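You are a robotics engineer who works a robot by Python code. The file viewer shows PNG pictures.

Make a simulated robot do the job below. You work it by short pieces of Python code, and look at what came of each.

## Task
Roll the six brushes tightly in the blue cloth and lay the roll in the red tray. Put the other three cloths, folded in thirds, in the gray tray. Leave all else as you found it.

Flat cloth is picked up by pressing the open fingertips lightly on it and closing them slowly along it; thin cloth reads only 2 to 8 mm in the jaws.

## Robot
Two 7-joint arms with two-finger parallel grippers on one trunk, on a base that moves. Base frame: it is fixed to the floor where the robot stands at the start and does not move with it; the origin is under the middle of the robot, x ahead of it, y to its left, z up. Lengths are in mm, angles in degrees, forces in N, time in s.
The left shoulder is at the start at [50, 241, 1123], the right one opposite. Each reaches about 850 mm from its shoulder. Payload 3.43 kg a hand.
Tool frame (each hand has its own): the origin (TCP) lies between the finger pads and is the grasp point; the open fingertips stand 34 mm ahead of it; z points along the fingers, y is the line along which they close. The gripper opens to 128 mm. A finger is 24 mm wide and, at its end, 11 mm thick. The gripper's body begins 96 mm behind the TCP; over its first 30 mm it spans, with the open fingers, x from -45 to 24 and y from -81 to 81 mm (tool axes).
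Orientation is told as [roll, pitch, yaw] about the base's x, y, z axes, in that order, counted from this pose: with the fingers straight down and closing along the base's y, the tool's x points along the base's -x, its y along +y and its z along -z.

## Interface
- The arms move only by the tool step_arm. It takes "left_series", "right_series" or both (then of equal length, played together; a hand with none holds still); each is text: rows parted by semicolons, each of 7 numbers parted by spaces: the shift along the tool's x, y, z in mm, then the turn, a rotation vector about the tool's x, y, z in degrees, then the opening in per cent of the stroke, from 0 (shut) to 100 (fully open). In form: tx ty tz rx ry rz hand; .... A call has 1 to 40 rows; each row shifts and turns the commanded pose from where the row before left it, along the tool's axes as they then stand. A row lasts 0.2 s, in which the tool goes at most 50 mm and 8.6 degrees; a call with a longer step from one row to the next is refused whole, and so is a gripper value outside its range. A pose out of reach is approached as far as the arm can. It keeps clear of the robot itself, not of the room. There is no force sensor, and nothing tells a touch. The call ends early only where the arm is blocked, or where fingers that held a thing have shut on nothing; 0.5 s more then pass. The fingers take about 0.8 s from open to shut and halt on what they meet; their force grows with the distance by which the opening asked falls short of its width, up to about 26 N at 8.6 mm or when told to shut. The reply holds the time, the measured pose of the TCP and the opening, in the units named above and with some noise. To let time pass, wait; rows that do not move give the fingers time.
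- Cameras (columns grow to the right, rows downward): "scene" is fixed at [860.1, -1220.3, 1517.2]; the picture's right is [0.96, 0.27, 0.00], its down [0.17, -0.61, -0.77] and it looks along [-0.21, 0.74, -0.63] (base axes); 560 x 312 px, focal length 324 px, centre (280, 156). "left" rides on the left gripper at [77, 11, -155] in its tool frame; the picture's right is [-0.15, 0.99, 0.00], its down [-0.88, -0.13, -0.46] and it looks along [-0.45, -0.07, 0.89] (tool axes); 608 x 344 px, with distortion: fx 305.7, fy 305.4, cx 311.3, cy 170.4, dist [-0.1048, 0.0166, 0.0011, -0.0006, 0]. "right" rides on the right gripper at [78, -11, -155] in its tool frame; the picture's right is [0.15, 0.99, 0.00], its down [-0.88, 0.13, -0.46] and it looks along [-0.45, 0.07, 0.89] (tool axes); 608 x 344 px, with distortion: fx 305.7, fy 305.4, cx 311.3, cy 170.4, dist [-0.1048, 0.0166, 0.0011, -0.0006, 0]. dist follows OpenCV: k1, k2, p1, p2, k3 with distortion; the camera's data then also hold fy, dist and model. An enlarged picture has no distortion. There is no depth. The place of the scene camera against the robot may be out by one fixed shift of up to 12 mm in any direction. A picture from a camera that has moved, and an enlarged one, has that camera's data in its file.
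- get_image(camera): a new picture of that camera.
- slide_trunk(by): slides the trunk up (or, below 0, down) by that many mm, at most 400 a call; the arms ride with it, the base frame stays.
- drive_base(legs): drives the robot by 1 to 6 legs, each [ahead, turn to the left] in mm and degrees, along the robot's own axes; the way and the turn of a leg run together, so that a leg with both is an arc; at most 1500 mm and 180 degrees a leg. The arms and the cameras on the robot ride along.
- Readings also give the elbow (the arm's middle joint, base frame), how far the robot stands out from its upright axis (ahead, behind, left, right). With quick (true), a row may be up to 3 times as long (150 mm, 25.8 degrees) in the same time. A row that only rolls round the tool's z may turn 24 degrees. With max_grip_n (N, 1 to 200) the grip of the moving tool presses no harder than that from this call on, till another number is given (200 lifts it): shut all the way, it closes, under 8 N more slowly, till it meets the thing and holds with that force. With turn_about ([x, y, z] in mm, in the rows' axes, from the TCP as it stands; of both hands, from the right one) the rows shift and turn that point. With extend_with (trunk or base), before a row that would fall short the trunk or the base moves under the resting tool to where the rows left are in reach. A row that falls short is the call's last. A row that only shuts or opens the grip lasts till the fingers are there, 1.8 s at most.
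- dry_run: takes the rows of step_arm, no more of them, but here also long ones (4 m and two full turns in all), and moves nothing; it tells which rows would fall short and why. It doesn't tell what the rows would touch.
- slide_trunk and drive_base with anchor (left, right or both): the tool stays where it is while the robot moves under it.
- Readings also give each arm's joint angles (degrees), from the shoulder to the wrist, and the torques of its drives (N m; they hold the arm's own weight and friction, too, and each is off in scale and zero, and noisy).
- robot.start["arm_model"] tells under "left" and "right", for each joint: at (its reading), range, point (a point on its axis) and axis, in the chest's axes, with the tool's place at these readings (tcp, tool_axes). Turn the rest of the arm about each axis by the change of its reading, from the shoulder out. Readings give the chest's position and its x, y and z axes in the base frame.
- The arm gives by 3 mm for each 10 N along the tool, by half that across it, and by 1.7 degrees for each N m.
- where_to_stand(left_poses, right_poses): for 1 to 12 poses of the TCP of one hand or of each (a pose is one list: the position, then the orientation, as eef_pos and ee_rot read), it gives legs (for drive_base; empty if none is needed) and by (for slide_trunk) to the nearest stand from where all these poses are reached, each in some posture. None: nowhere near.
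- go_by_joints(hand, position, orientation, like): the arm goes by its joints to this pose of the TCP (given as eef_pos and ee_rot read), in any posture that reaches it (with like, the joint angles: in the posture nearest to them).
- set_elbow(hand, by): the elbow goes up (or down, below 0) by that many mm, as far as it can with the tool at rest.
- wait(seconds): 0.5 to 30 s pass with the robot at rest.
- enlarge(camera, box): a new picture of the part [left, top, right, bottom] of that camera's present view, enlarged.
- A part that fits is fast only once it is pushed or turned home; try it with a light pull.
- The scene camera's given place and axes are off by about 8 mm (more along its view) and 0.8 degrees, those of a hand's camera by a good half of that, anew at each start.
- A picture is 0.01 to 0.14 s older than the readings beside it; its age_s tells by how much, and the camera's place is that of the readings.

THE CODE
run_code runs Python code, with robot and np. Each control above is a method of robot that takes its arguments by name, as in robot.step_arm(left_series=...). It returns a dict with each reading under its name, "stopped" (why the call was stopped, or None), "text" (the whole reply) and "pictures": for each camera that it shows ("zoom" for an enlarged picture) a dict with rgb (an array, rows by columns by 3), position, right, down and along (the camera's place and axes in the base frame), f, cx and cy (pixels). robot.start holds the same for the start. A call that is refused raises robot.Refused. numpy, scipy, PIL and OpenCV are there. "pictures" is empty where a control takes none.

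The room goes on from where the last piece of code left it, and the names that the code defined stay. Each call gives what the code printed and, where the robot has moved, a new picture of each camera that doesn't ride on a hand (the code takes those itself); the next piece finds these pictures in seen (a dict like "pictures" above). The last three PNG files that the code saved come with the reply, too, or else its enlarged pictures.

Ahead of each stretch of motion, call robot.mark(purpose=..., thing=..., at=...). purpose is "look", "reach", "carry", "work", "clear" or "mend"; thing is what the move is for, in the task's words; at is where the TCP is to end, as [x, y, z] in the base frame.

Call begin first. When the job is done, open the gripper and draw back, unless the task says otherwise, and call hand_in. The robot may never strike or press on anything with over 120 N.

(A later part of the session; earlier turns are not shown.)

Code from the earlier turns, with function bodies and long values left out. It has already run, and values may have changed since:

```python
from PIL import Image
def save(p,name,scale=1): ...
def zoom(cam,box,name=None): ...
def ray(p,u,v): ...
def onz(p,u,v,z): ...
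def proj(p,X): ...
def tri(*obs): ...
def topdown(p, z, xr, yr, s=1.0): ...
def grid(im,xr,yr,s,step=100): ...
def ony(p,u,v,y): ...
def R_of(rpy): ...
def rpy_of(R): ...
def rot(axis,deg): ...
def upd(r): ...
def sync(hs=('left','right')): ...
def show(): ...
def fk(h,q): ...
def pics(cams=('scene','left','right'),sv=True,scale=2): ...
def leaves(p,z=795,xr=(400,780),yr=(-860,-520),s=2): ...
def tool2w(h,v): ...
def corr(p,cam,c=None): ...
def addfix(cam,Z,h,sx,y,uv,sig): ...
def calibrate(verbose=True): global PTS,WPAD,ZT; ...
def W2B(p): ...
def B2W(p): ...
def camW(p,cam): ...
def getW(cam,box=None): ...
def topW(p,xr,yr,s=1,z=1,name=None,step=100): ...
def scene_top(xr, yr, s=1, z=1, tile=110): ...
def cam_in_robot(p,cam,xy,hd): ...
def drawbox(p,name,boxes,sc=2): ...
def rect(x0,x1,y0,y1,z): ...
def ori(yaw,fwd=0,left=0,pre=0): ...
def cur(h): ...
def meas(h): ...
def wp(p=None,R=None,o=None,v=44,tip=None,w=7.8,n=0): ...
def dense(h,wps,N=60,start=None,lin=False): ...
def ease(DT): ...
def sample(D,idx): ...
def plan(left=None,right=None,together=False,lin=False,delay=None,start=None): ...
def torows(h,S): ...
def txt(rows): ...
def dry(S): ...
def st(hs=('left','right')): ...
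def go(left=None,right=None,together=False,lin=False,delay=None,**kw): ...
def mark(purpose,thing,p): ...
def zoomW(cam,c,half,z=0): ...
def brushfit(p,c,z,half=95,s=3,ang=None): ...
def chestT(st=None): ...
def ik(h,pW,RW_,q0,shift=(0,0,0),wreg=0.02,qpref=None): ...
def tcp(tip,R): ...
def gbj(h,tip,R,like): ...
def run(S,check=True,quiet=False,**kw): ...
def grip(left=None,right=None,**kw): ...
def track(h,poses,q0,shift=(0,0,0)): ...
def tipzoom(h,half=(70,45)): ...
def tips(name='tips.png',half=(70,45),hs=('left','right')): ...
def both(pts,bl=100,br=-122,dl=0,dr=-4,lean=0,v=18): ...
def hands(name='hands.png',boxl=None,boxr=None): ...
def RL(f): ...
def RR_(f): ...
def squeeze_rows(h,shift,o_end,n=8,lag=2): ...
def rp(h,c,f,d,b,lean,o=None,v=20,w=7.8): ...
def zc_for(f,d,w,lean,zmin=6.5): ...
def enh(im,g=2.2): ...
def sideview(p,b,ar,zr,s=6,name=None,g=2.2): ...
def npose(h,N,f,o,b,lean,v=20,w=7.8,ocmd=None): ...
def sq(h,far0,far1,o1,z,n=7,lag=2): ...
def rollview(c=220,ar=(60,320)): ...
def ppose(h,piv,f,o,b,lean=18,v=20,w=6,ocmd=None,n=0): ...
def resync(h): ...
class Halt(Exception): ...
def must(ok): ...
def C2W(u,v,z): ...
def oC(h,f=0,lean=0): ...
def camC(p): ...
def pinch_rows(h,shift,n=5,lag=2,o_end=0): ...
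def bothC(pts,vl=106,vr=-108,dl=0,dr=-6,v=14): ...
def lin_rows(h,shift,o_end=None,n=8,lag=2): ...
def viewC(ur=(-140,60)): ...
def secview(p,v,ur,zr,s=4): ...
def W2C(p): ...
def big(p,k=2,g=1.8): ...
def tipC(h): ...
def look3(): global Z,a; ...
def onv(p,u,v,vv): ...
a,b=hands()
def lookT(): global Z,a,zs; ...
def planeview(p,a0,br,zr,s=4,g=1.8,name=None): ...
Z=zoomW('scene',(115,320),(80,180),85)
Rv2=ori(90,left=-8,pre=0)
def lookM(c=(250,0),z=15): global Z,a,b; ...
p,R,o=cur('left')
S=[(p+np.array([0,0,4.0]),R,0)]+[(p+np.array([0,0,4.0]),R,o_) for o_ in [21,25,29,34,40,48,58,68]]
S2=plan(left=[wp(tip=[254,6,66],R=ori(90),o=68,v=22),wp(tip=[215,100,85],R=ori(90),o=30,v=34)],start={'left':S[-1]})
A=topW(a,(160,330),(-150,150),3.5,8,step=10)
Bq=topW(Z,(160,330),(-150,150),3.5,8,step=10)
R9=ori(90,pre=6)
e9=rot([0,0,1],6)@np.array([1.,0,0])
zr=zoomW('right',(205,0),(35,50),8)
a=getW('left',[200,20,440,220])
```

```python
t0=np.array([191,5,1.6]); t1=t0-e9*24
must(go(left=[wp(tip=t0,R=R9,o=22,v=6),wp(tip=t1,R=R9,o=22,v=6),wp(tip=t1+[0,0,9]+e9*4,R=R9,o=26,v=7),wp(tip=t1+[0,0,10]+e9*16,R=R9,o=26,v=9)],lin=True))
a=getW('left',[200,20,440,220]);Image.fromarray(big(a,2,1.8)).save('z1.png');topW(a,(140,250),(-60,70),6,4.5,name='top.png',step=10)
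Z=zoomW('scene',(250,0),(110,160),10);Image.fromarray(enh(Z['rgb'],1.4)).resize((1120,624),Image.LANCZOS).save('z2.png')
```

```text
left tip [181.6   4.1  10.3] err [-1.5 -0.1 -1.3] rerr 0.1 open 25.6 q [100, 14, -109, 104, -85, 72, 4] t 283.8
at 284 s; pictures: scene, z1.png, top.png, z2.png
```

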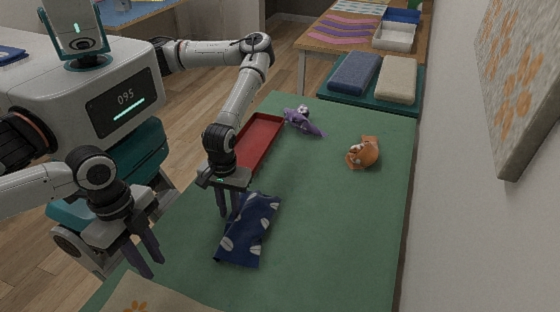

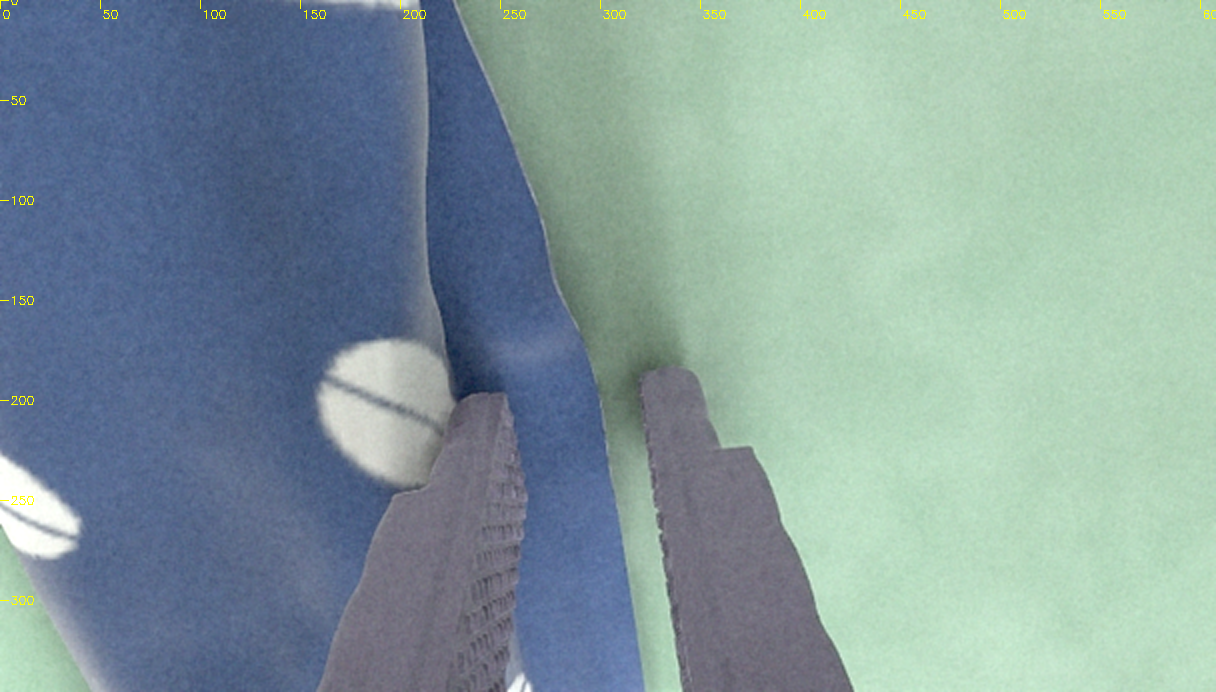

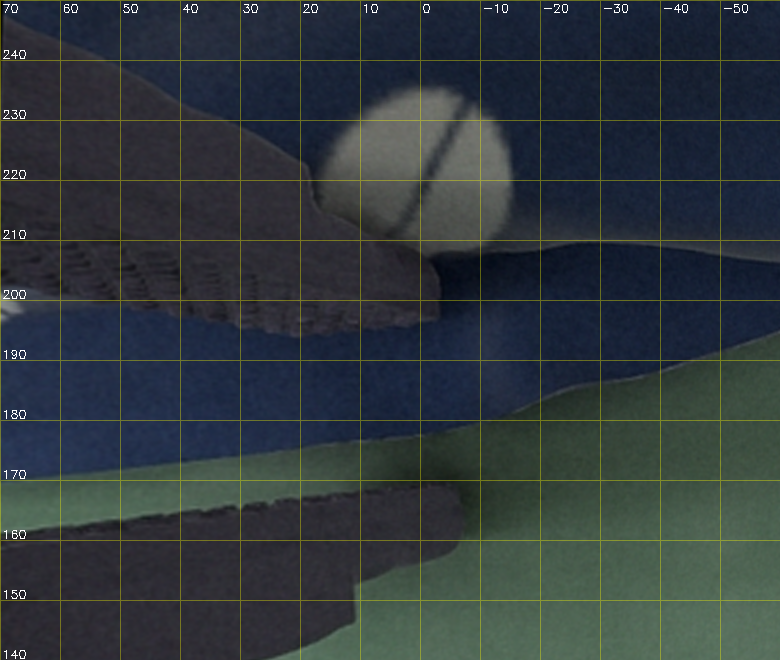

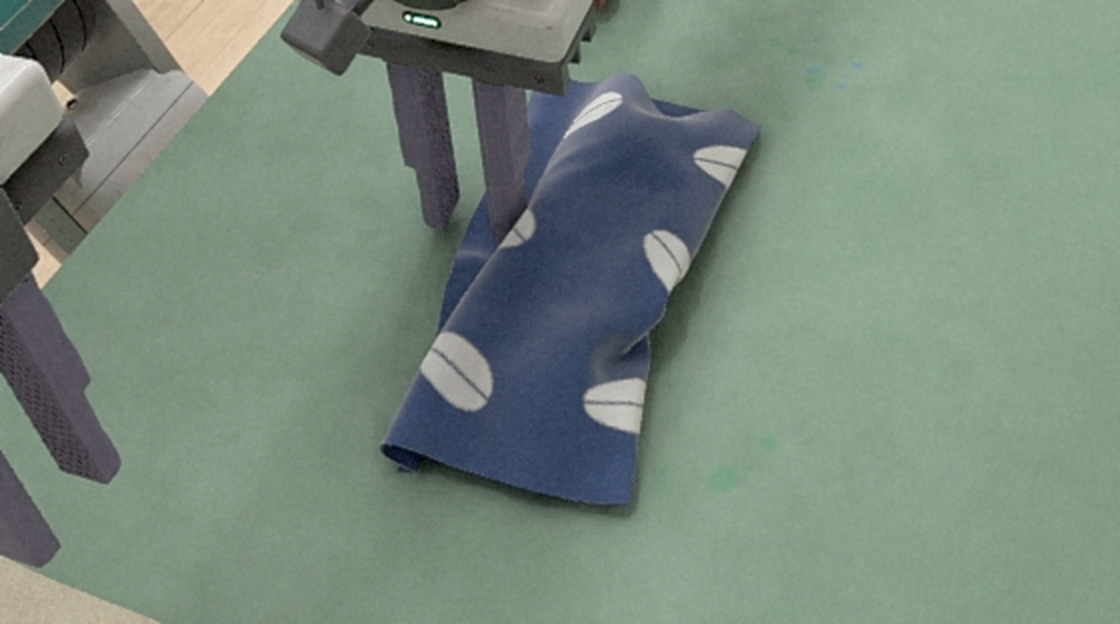

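```python
tp=np.array([187,2,1.3])
must(go(left=[wp(tip=tp+[0,0,6],R=R9,o=26,v=7),wp(tip=tp,R=R9,o=26,v=6)],quiet=True))
must(run({'left':pinch_rows('left',e9*8)},check=False))
_=tips()
```

```text
left tip [192.9   1.5   3.6] err [-2.1 -1.3  2.3] rerr 0.1 open 2.2 q [98, 13, -109, 101, -85, 71, 2] t 286.6
at 287 s; pictures: scene, tips.png
```

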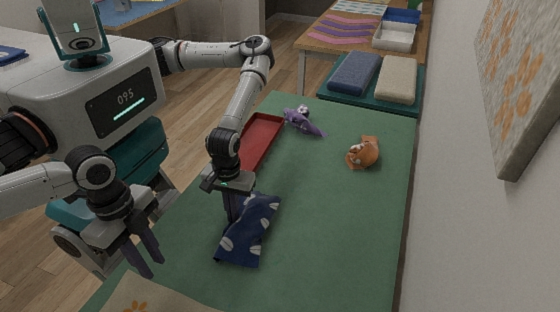

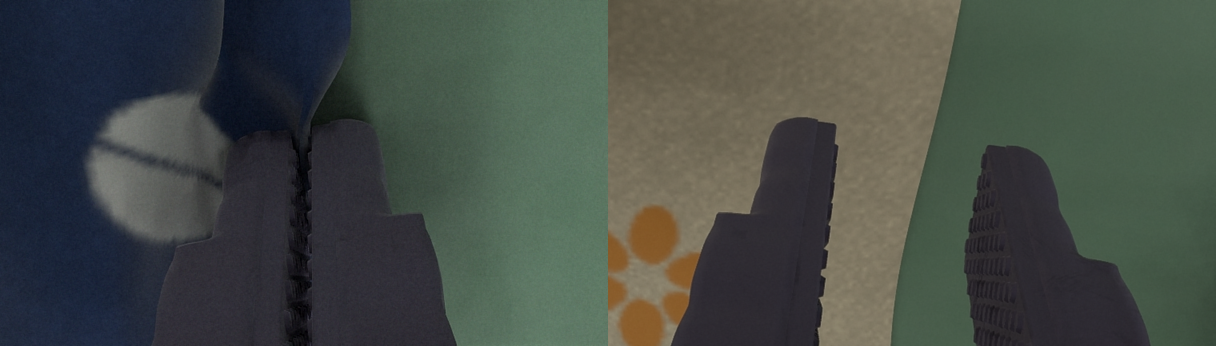

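```python
mark('mend','blue cloth',tcp([335,2,112],ori(90,fwd=-20,pre=4)))
S=plan(left=[wp(tip=[186,2,30],R=ori(90,fwd=10,pre=6),o=0,v=14),wp(tip=[212,2,88],R=ori(90,fwd=12,pre=5),o=0,v=18),wp(tip=[275,2,122],R=ori(90,fwd=0,pre=4),o=0,v=18),wp(tip=[335,2,112],R=ori(90,fwd=-20,pre=4),o=0,v=16)])
must(run(S))
def lookP(c=(260,0),z=15):
    global a,Z,b,zr
    a,b=hands()
    Z=zoomW('scene',c,(110,160),z);Image.fromarray(enh(Z['rgb'],1.4)).resize((1120,624),Image.LANCZOS).save('z1.png')
    zr=zoomW('right',c,(70,135),z);Image.fromarray(big(zr,2,1.7)).save('z2.png')
lookP()
```

```text
NOT RUN: left hand would fall short: row 16 (row 16: the arm is stretched; short by 6.0 mm and 2.0 degrees; no clear posture reaches the last pose from here; it does with the base 100.0 mm ahead and 0.0 to the left; it does with the tool turned by [-10.0, -10.0, 4.0] degrees about the base axes; with extend_with the robot looks for a place from which the rows are in reach)
Traceback (most recent call last):
  File "code124", line 3, in <module>
    must(run(S))
    ~~~~^^^^^^^^
  File "code58", line 4, in must
    if not ok: raise Halt('stopped')
               ^^^^^^^^^^^^^^^^^^^^^
Halt: stopped
at 287 s; pictures: scene
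```

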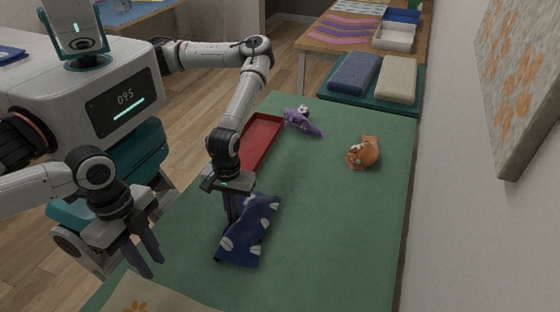

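```python
S=plan(left=[wp(tip=[186,2,30],R=ori(90,fwd=10,pre=6),o=0,v=14),wp(tip=[212,2,88],R=ori(90,fwd=12,pre=5),o=0,v=18),wp(tip=[275,2,122],R=ori(90,fwd=4,pre=4),o=0,v=18),wp(tip=[340,2,110],R=ori(90,fwd=-4,pre=4),o=0,v=16)])
must(run(S))
def lookP(c=(260,0),z=15):
    global a,Z,b,zr
    a,b=hands()
    Z=zoomW('scene',c,(110,160),z);Image.fromarray(enh(Z['rgb'],1.4)).resize((1120,624),Image.LANCZOS).save('z1.png')
    zr=zoomW('right',c,(70,135),z);Image.fromarray(big(zr,2,1.7)).save('z2.png')
lookP()
```

```text
left tip [338.9   1.5 108. ] err [-1.3 -0.6 -2. ] rerr 0.3 open 2.2 q [101, 2, -101, 54, -72, 90, -35] t 290.2
at 291 s; pictures: scene, hands.png, z1.png, z2.png
```

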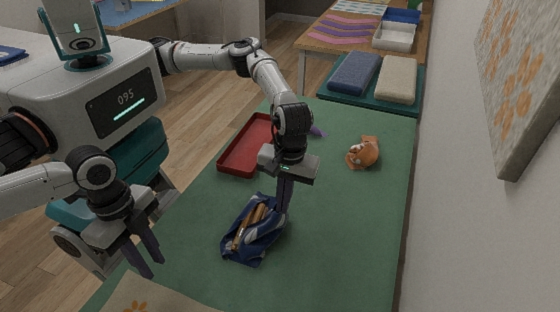

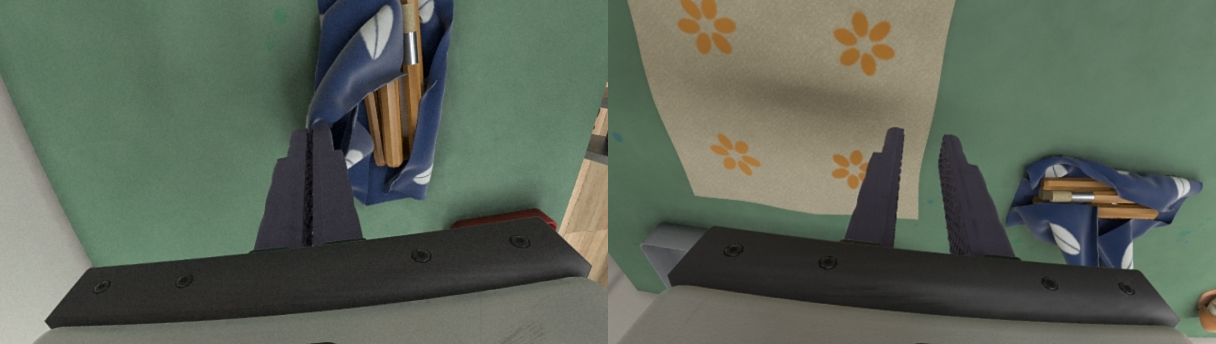

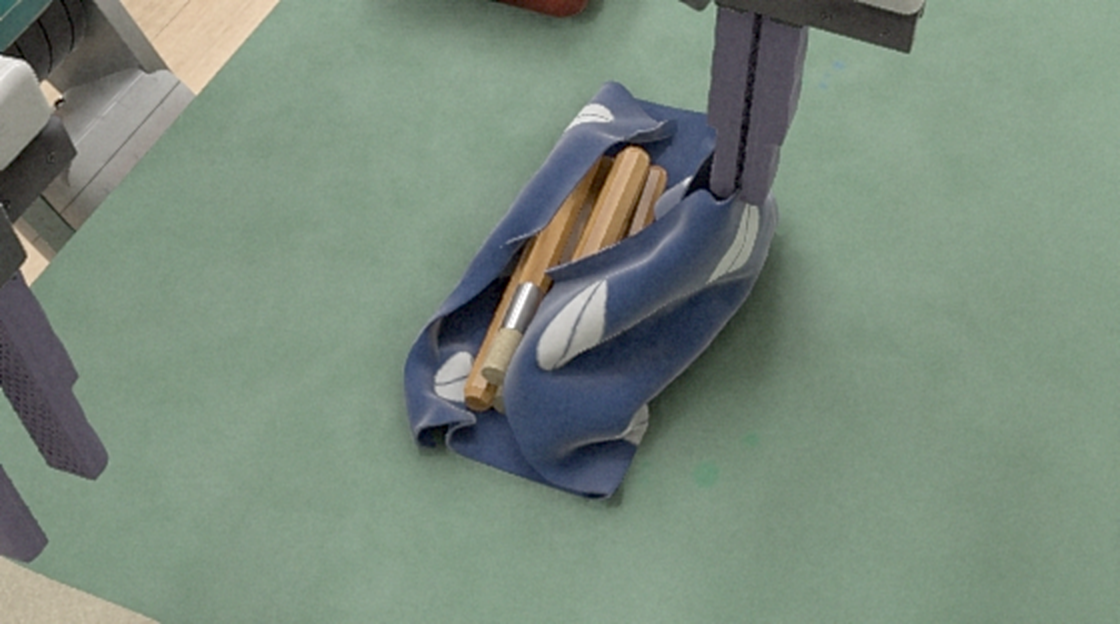

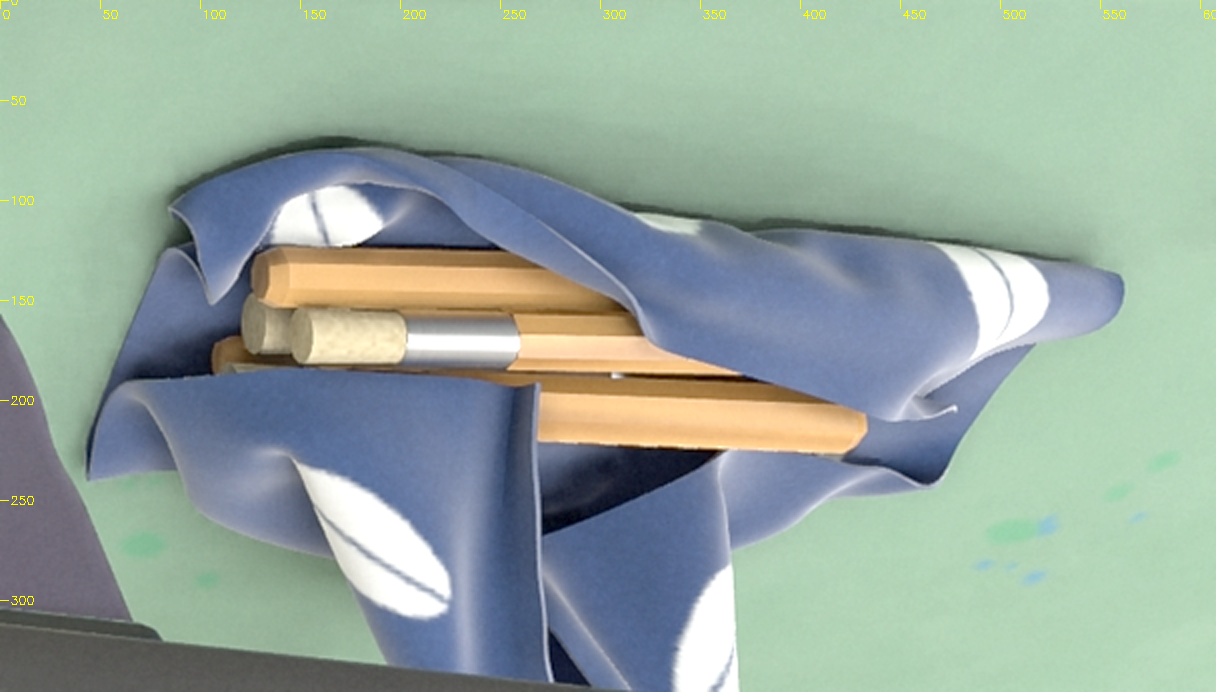

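```python
Rf=ori(90,fwd=13,pre=3)
mark('mend','blue cloth',tcp([428,2,12],Rf))
S=plan(left=[wp(tip=[388,2,76],R=ori(90,fwd=6,pre=3),o=0,v=20),wp(tip=[418,2,34],R=Rf,o=0,v=16),wp(tip=[428,2,14],R=Rf,o=0,v=10)])
must(run(S));lookP((320,0))
zr=zoomW('right',(300,0),(110,135),15);Image.fromarray(big(zr,2,1.7)).save('z2.png')
```

```text
left tip [426.5   1.5  12. ] err [-1.4 -0.7 -1.9] rerr 0.4 open 2.2 q [92, -2, -108, 48, -87, 70, -35] t 293.7
at 294 s; pictures: scene, hands.png, z1.png, z2.png
```

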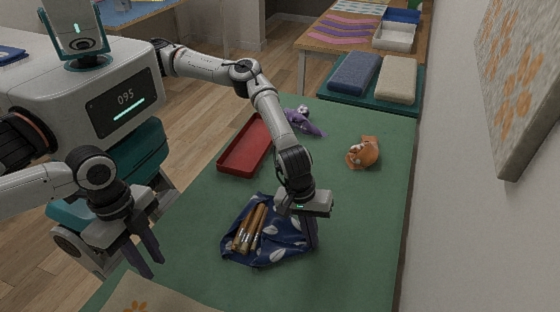

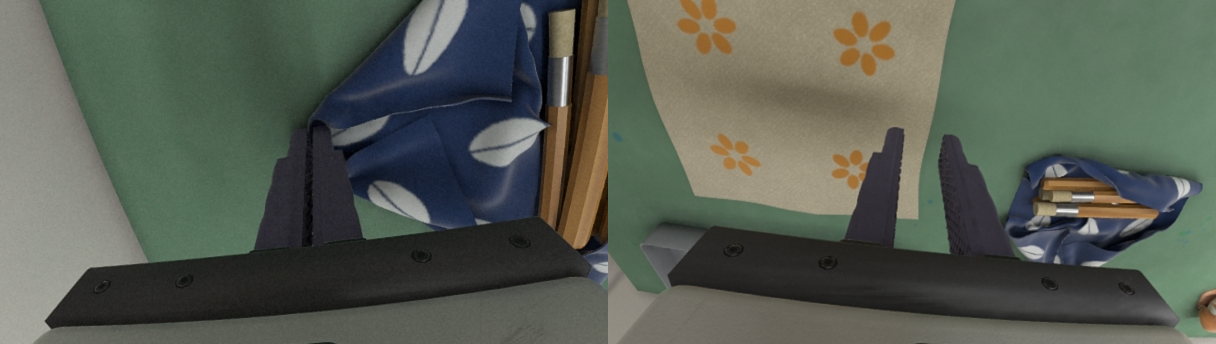

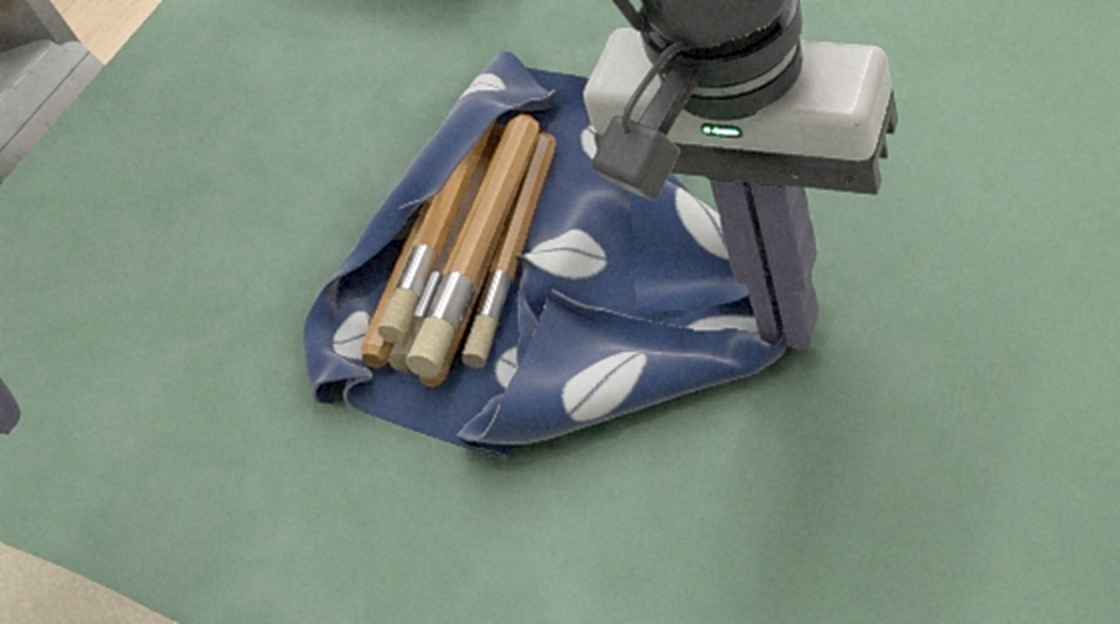

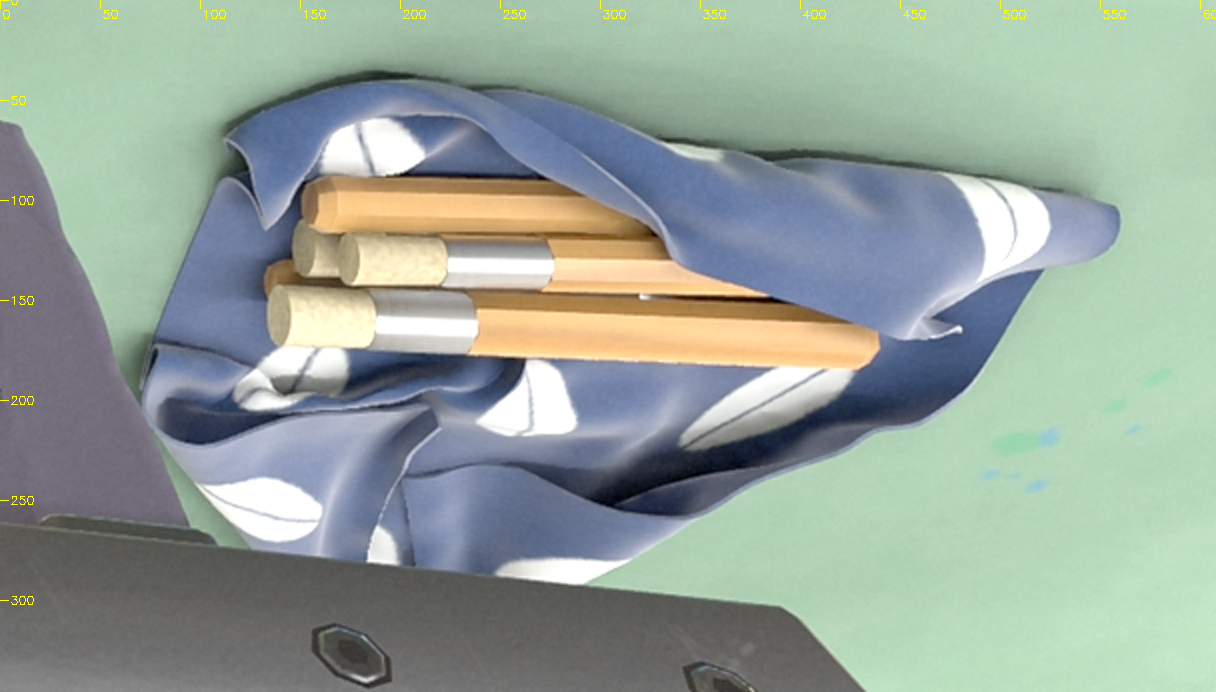

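```python
zl=zoomW('left',(335,0),(95,100),12);Image.fromarray(big(zl,2,1.8)).save('z1.png')
zs=zoomW('scene',(310,0),(120,130),12);Image.fromarray(big(zs,2,1.8)).save('z2.png')
A=topW(a,(180,450),(-140,140),3,8,step=20);Bq=topW(zs,(180,450),(-140,140),3,8,step=20);Image.fromarray(enh(np.hstack([A,Bq]),1.6)).save('top.png')
```

```text
at 294 s; pictures: z1.png, z2.png, top.png
```

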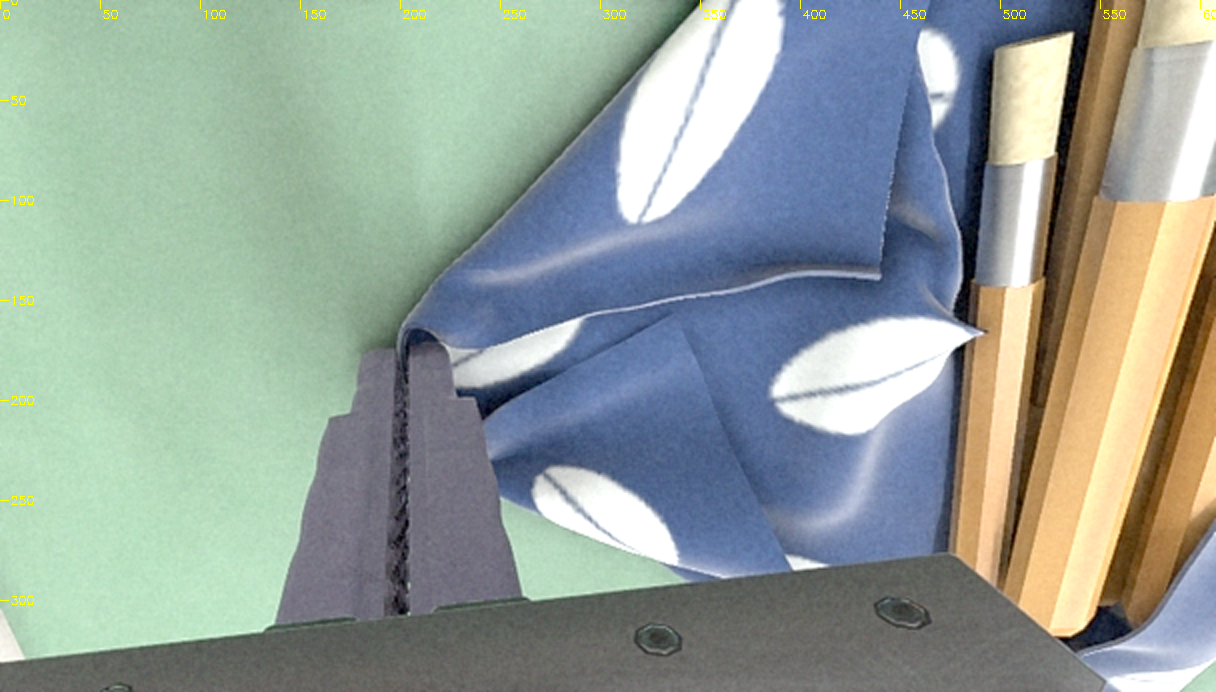

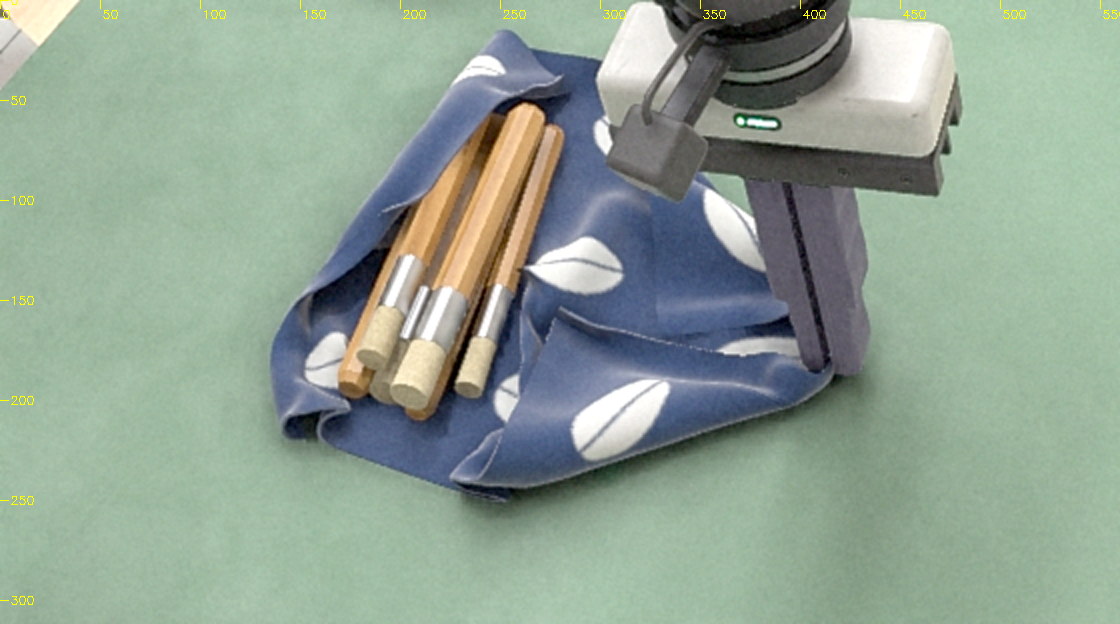

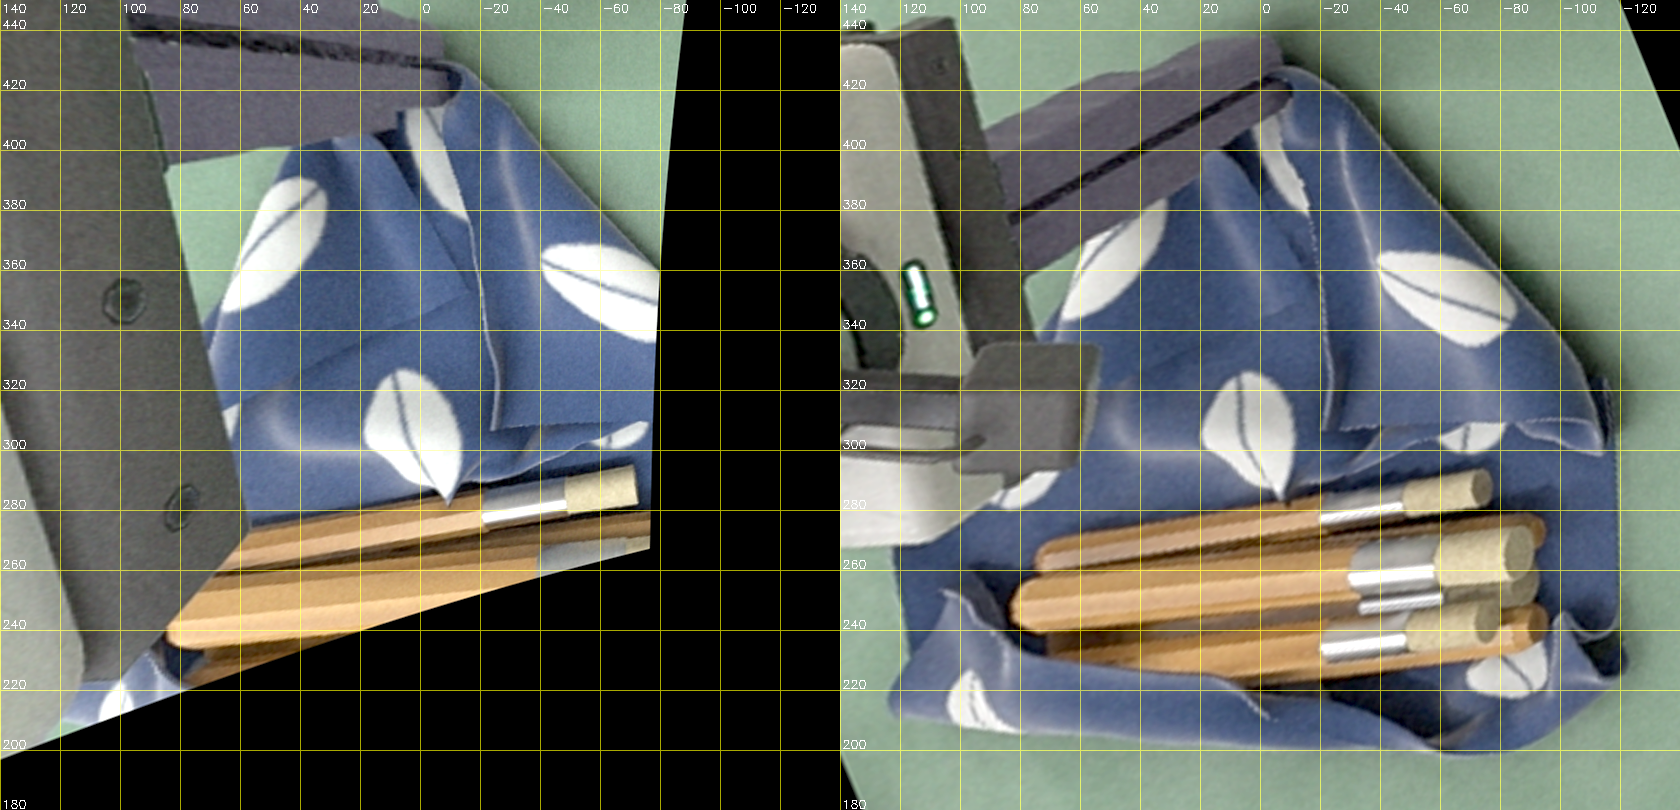

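```python
print('B right corner',tri((zl,440,139),(zs,279,154),(zr,219,213)))
print('B left corner',tri((zl,339,157),(zs,329,166)),tri((zl,339,157),(zr,204,238)))
print('A right corner',tri((zs,175,205),(zr,134,113)))
print('A left corner',tri((zs,282,37),(zr,480,163)))
print('A mid kink',tri((zs,213,99),(zr,336,129)))
print('big head',tri((zs,205,196),(zr,139,158)),'top2',tri((zs,186,178),(zr,175,130)),'near handle',tri((zs,176,192),(zr,155,102)))
A=topW(zr,(180,330),(-140,140),4,12,step=10);Bq=topW(zs,(180,330),(-140,140),4,28,step=10);Image.fromarray(enh(np.vstack([A,Bq]),1.6)).save('top.png');print(zr['position'])
```

```text
B right corner (array([310.8, -28.2,  19.3]), [1.4, 1.1, 0.7])
B left corner (array([351.4, -14.9,   5.3]), [0.3, 0.3]) (array([351.3, -14.1,   3.6]), [0.2, 0.2])
A right corner (array([ 249. , -104.1,   14. ]), [0.6, 0.6])
A left corner (array([255.8, 103.7,  11.9]), [0.1, 0.1])
A mid kink (array([234.2,  -2.9,  26.4]), [0.9, 0.9])
big head (array([271.9, -94.3,  24.1]), [0.6, 0.6]) top2 (array([249.3, -84. ,  24.1]), [0.0, 0.0]) near handle (array([242.9, -92.4,  10.7]), [0.7, 0.7])
[  41.00612596 -265.41914208  287.62332777]
at 294 s; pictures: top.png
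```

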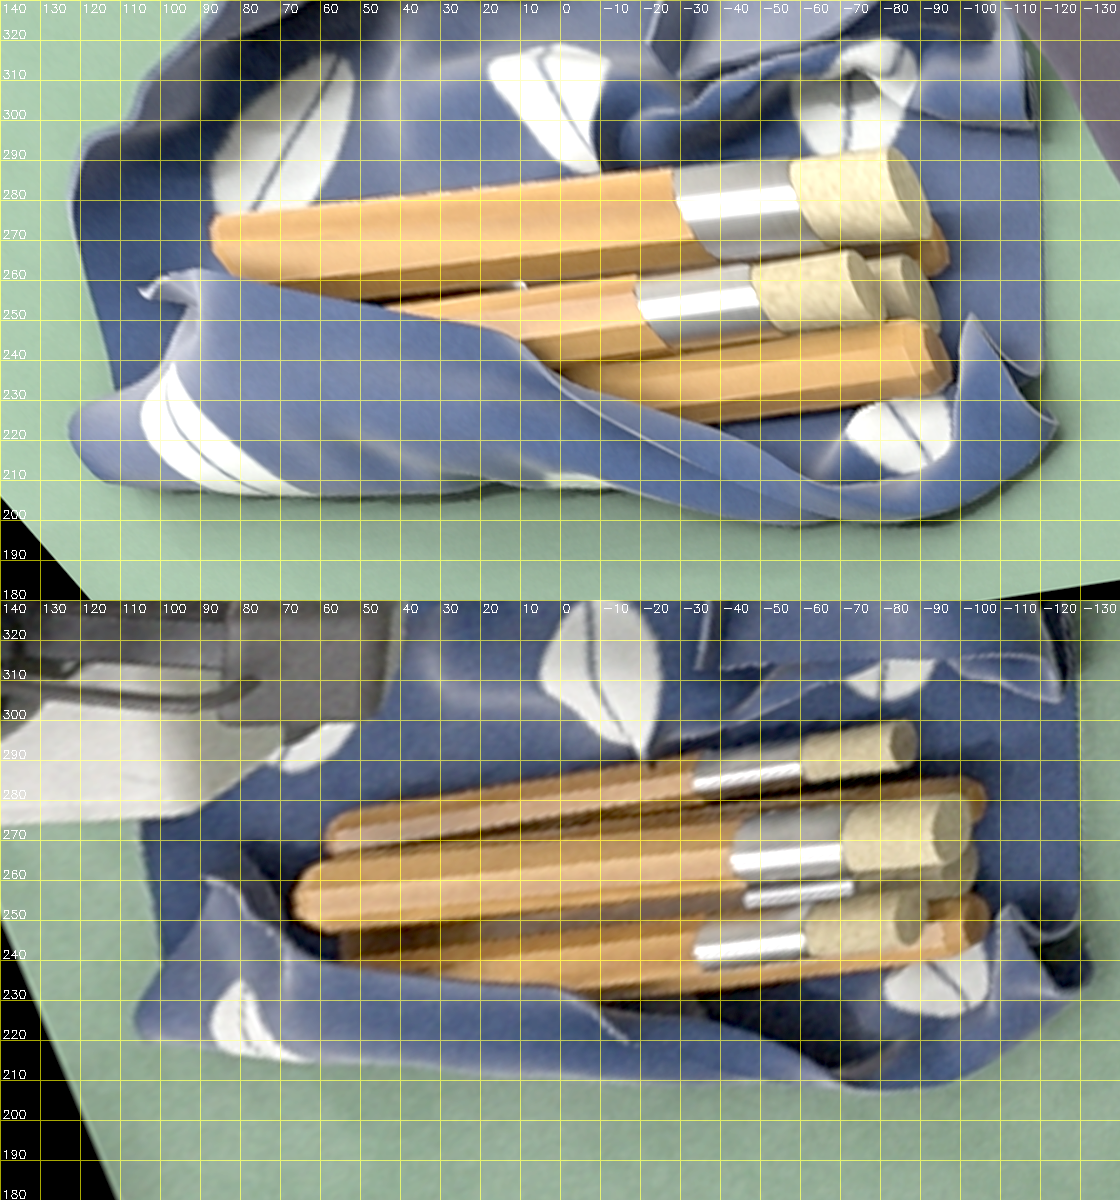

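```python
p,R,o=cur('left');tl=p+R[:,2]*34
mark('reach','inner flap of the blue cloth',tcp([208,-66,8],ori(-90)))
S=plan(left=[wp(tip=tl+[1,0,-2],R=R,o=16,n=3),wp(tip=tl+[4,4,45],R=R,o=24,v=22),wp(tip=[370,190,110],R=ori(150,fwd=5),o=26,v=42)],
       right=[wp(tip=[185,-130,85],R=ori(-70),o=26,v=40),wp(tip=[206,-68,52],R=ori(-90),o=26,v=30)],delay={'right':3})
print(len(S['left']))
must(run(S))
zs=zoomW('scene',(225,-60),(55,65),15);Image.fromarray(big(zs,2,2.0)).save('z1.png')
zr=getW('right',[200,20,440,220]);Image.fromarray(big(zr,2,2.0)).save('z2.png');_=hands()
```

```text
16
left tip [369.  189.4 108.4] err [-1.1 -0.6 -1.6] rerr 0.2 open 25.4 q [107, 31, -108, 77, -78, 81, 13] t 298.6
right tip [208.4 -67.8  52.5] err [2.3 0.3 0.5] rerr 0.3 open 25.4 q [114, 18, -119, 105, -72, 66, -14] t 298.6
at 299 s; pictures: scene, z1.png, z2.png, hands.png
```

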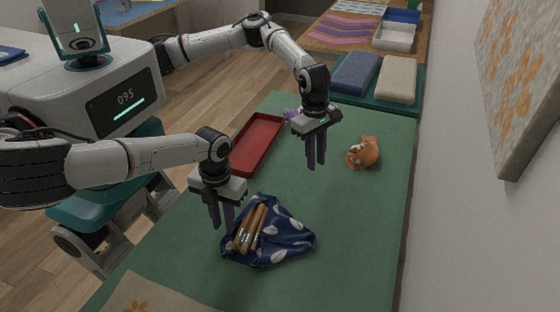

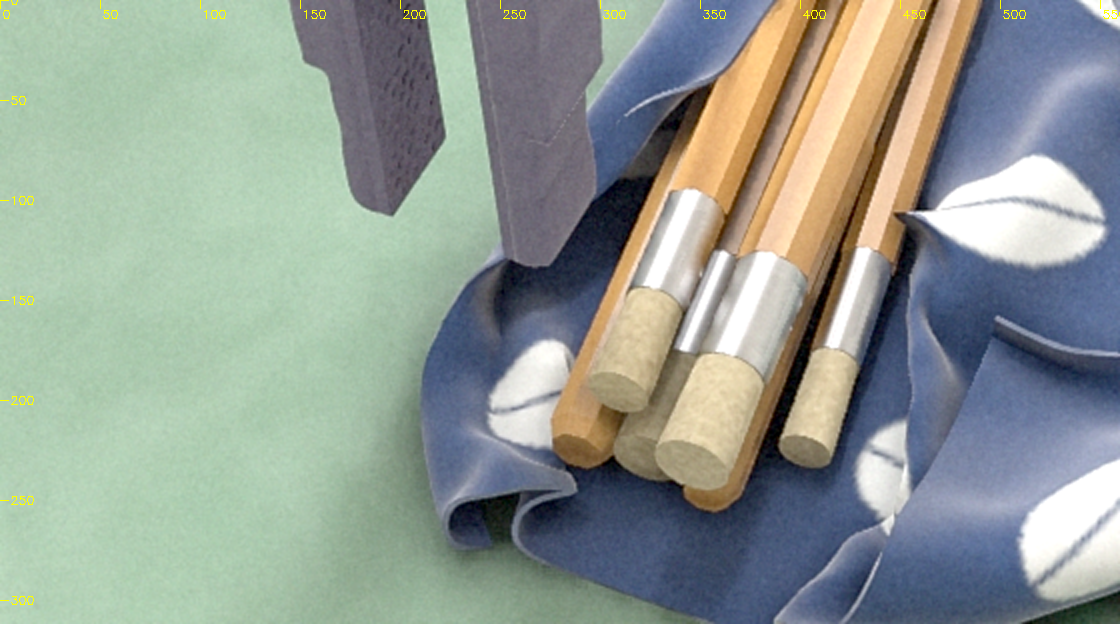

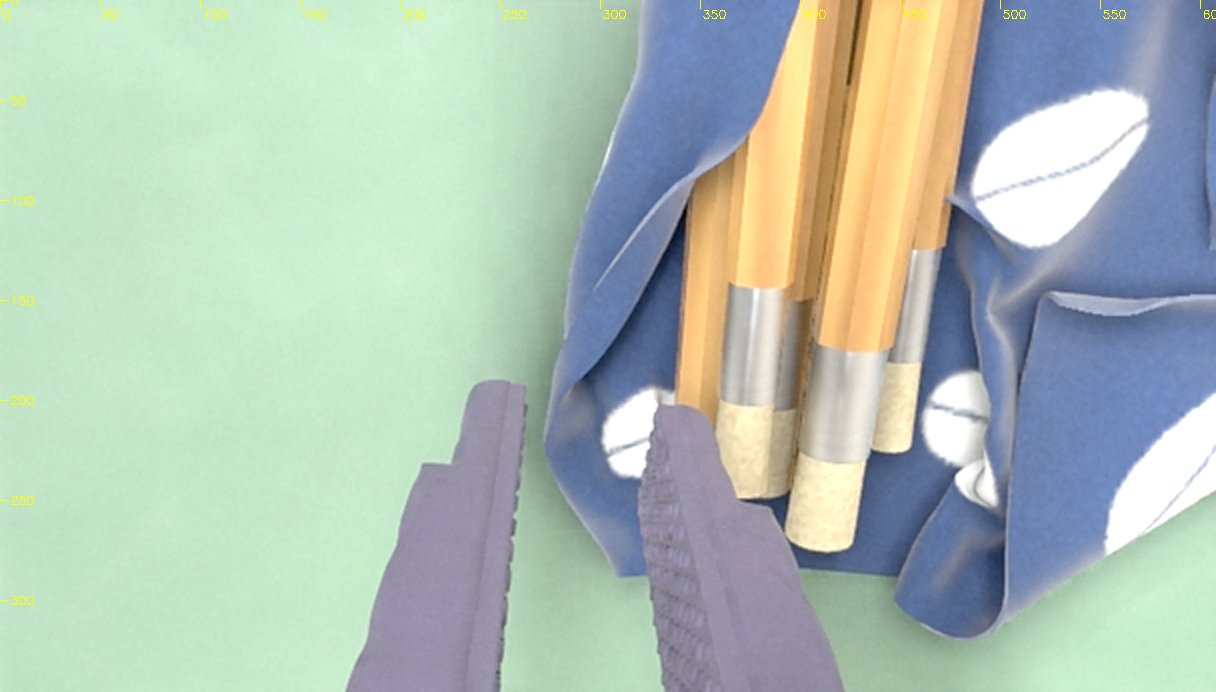

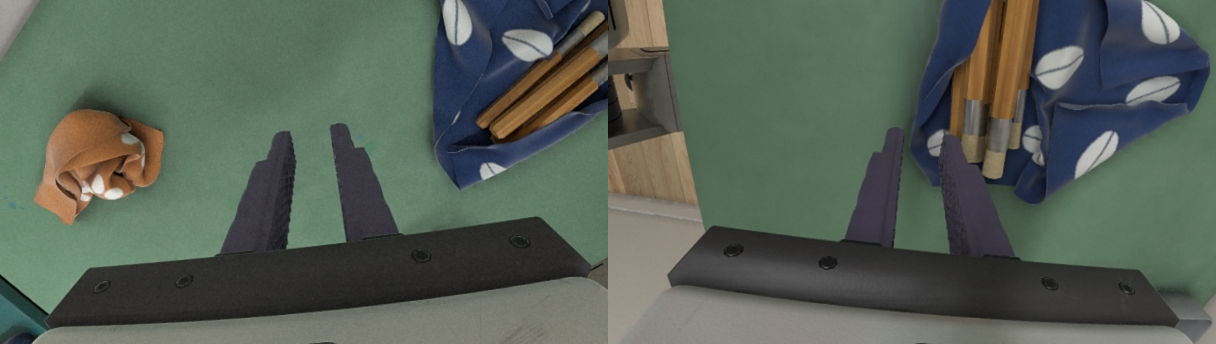

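```python
Ra=ori(-90)
mark('mend','inner flap of the blue cloth',tcp([203,-70,9],Ra))
must(go(right=[wp(tip=[174,-70,30],R=Ra,o=22,v=24),wp(tip=[173,-70,16],R=Ra,o=22,v=12),wp(tip=[188,-70,14],R=Ra,o=22,v=8),wp(tip=[200,-70,8.5],R=Ra,o=22,v=7)]))
def lookA():
    global zs,zr
    zs=zoomW('scene',(225,-60),(55,65),15);Image.fromarray(big(zs,2,2.0)).save('z1.png')
    zr=getW('right',[200,20,440,220]);Image.fromarray(big(zr,2,2.0)).save('z2.png');topW(zr,(160,270),(-130,0),6,4.5,name='top.png',step=10)
lookA()
```

```text
right tip [201.4 -70.    9.1] err [1.4 0.1 0.6] rerr 0.3 open 21.4 q [110, 18, -122, 106, -77, 62, -11] t 300.5
at 300 s; pictures: scene, z1.png, z2.png, top.png
```

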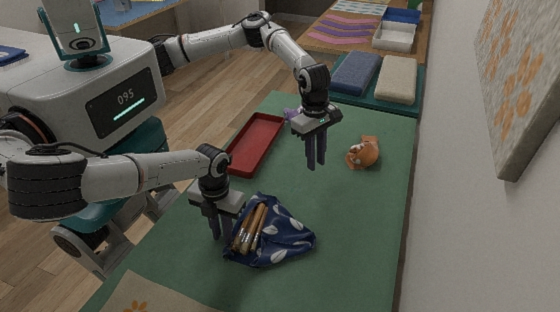

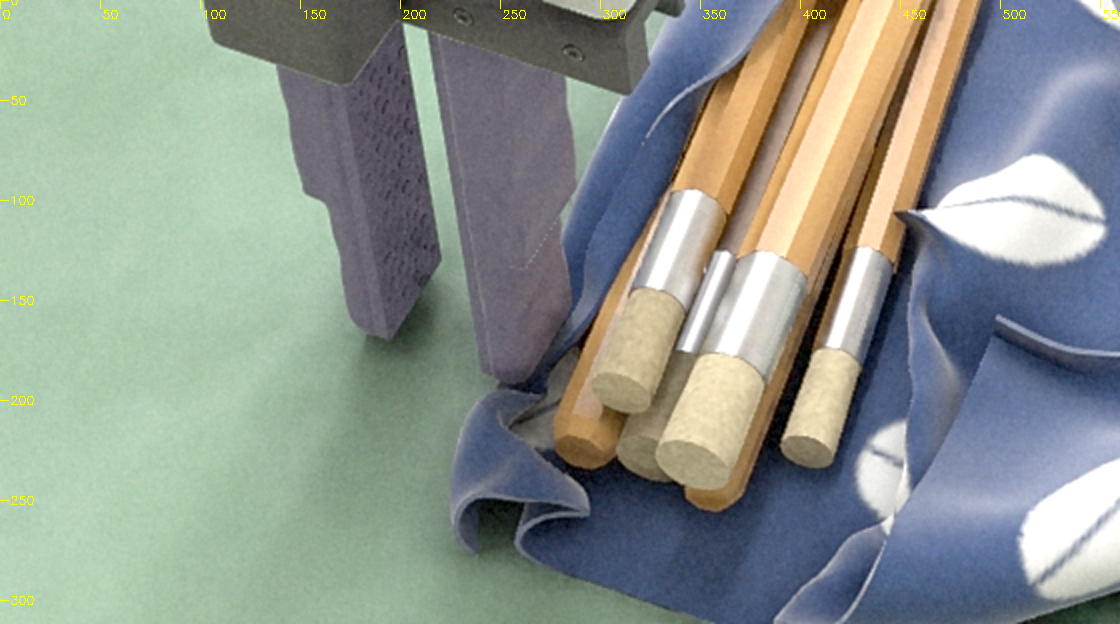

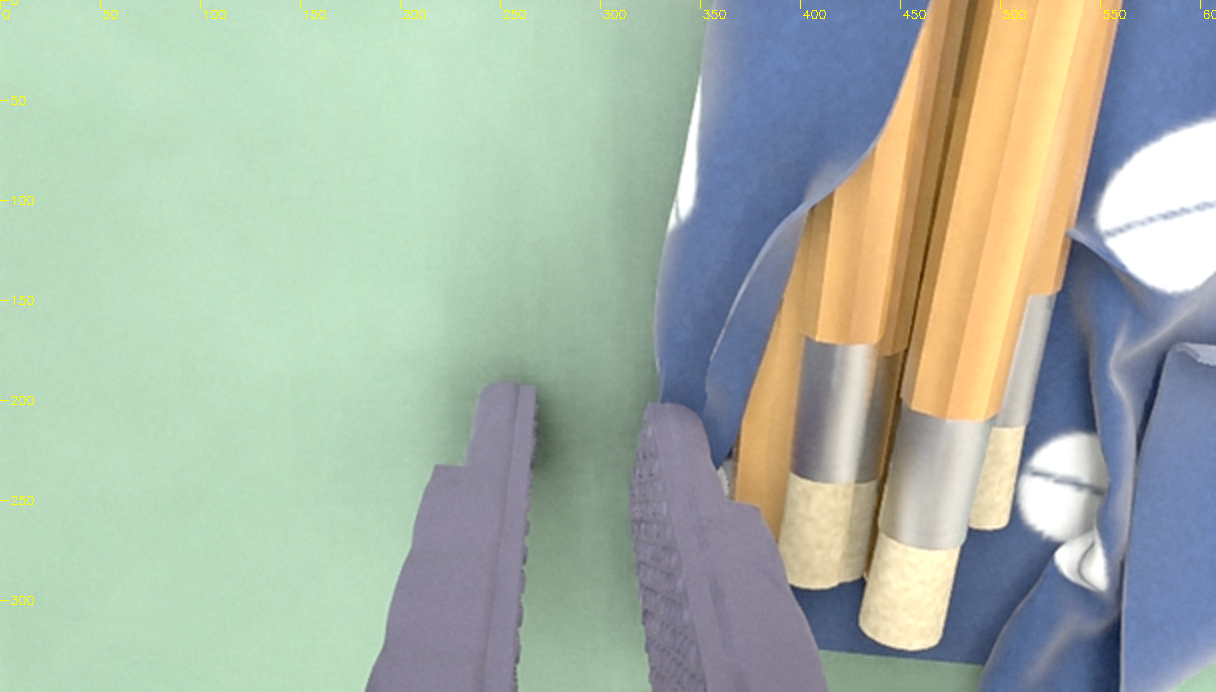

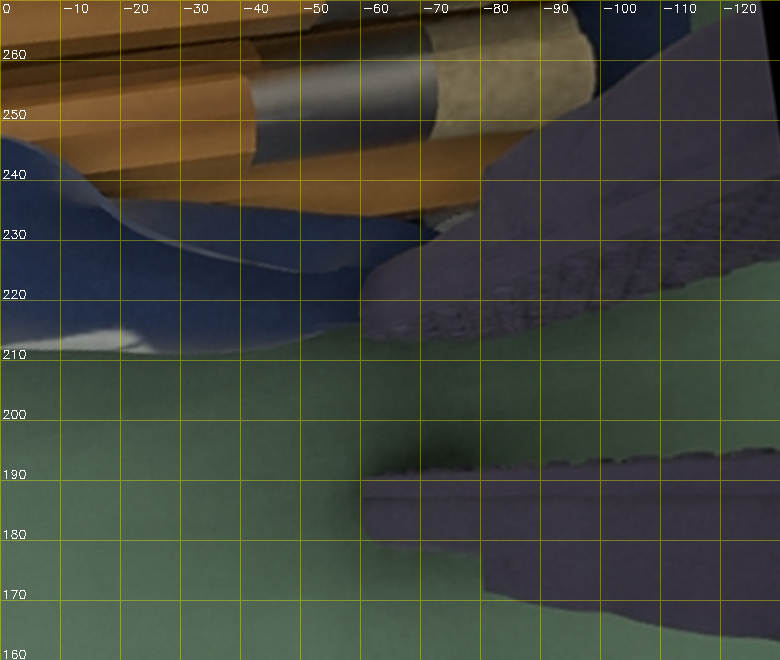

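```python
for nm,q,z in [('tip',(238,276),3),('wall top',(229,255),16),('S tip',(294,256),14),('S bottom',(259,268),8),('ridge left',(240,197),18),('ridge',(228,235),18)]:
    print(nm,onz(zs,*q,z).round(1))
zs2=zoomW('scene',(230,-108),(30,30),10);Image.fromarray(big(zs2,2,2.2)).save('z1.png')
zl=zoomW('left',(230,-60),(50,80),10) if 0<proj(getW('left'),[[230,-100,10]])[0,0]<608 else None
print(proj(getW('left'),[[230,-100,10]]))
```

```text
tip [ 232.4 -119.9    3. ]
wall top [ 229.2 -119.4   16. ]
S tip [ 254.  -108.4   14. ]
S bottom [ 240.7 -115.9    8. ]
ridge left [220.2 -93.5  18. ]
ridge [ 224.8 -112.1   18. ]
[[647.77998184  48.62939154]]
at 300 s; pictures: z1.png
```

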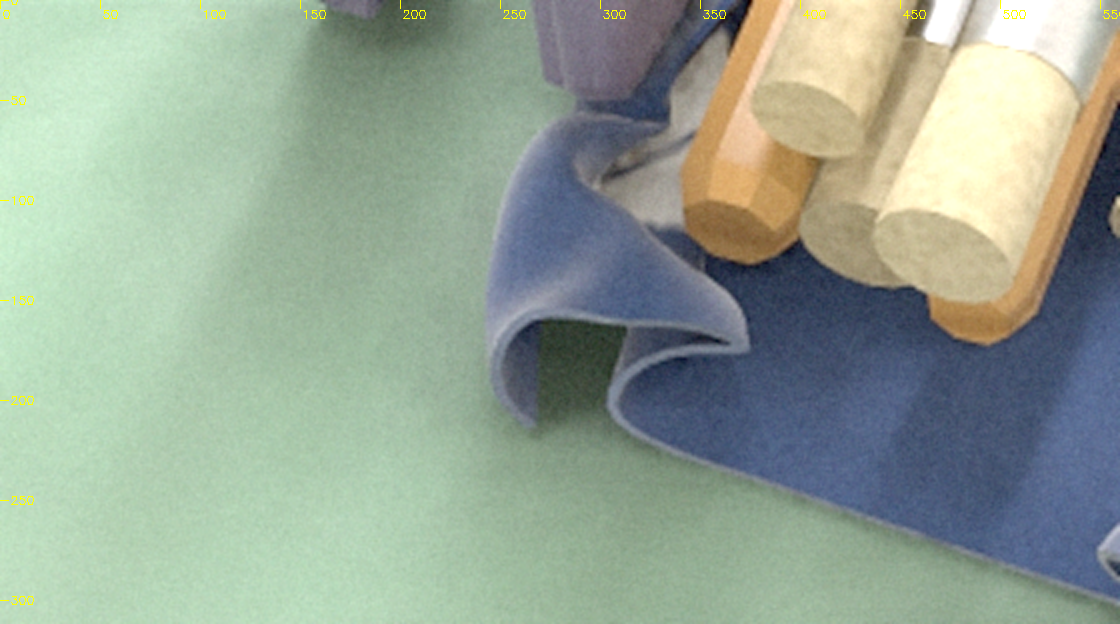

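```python
must(go(right=[wp(tip=[203,-76,28],R=Ra,o=22,v=14),wp(tip=[218,-108,28],R=Ra,o=22,v=22),wp(tip=[218,-108,2.6],R=Ra,o=22,v=10),wp(tip=[180,-110,2.2],R=Ra,o=22,v=7),wp(tip=[180,-104,26],R=Ra,o=26,v=12)],lin=True))
lookA()
```

```text
right tip [ 182.3 -103.6   26.5] err [2.3 0.4 0.5] rerr 0.2 open 25.4 q [114, 24, -123, 114, -77, 61, -11] t 304.0
at 304 s; pictures: scene, z1.png, z2.png, top.png
```

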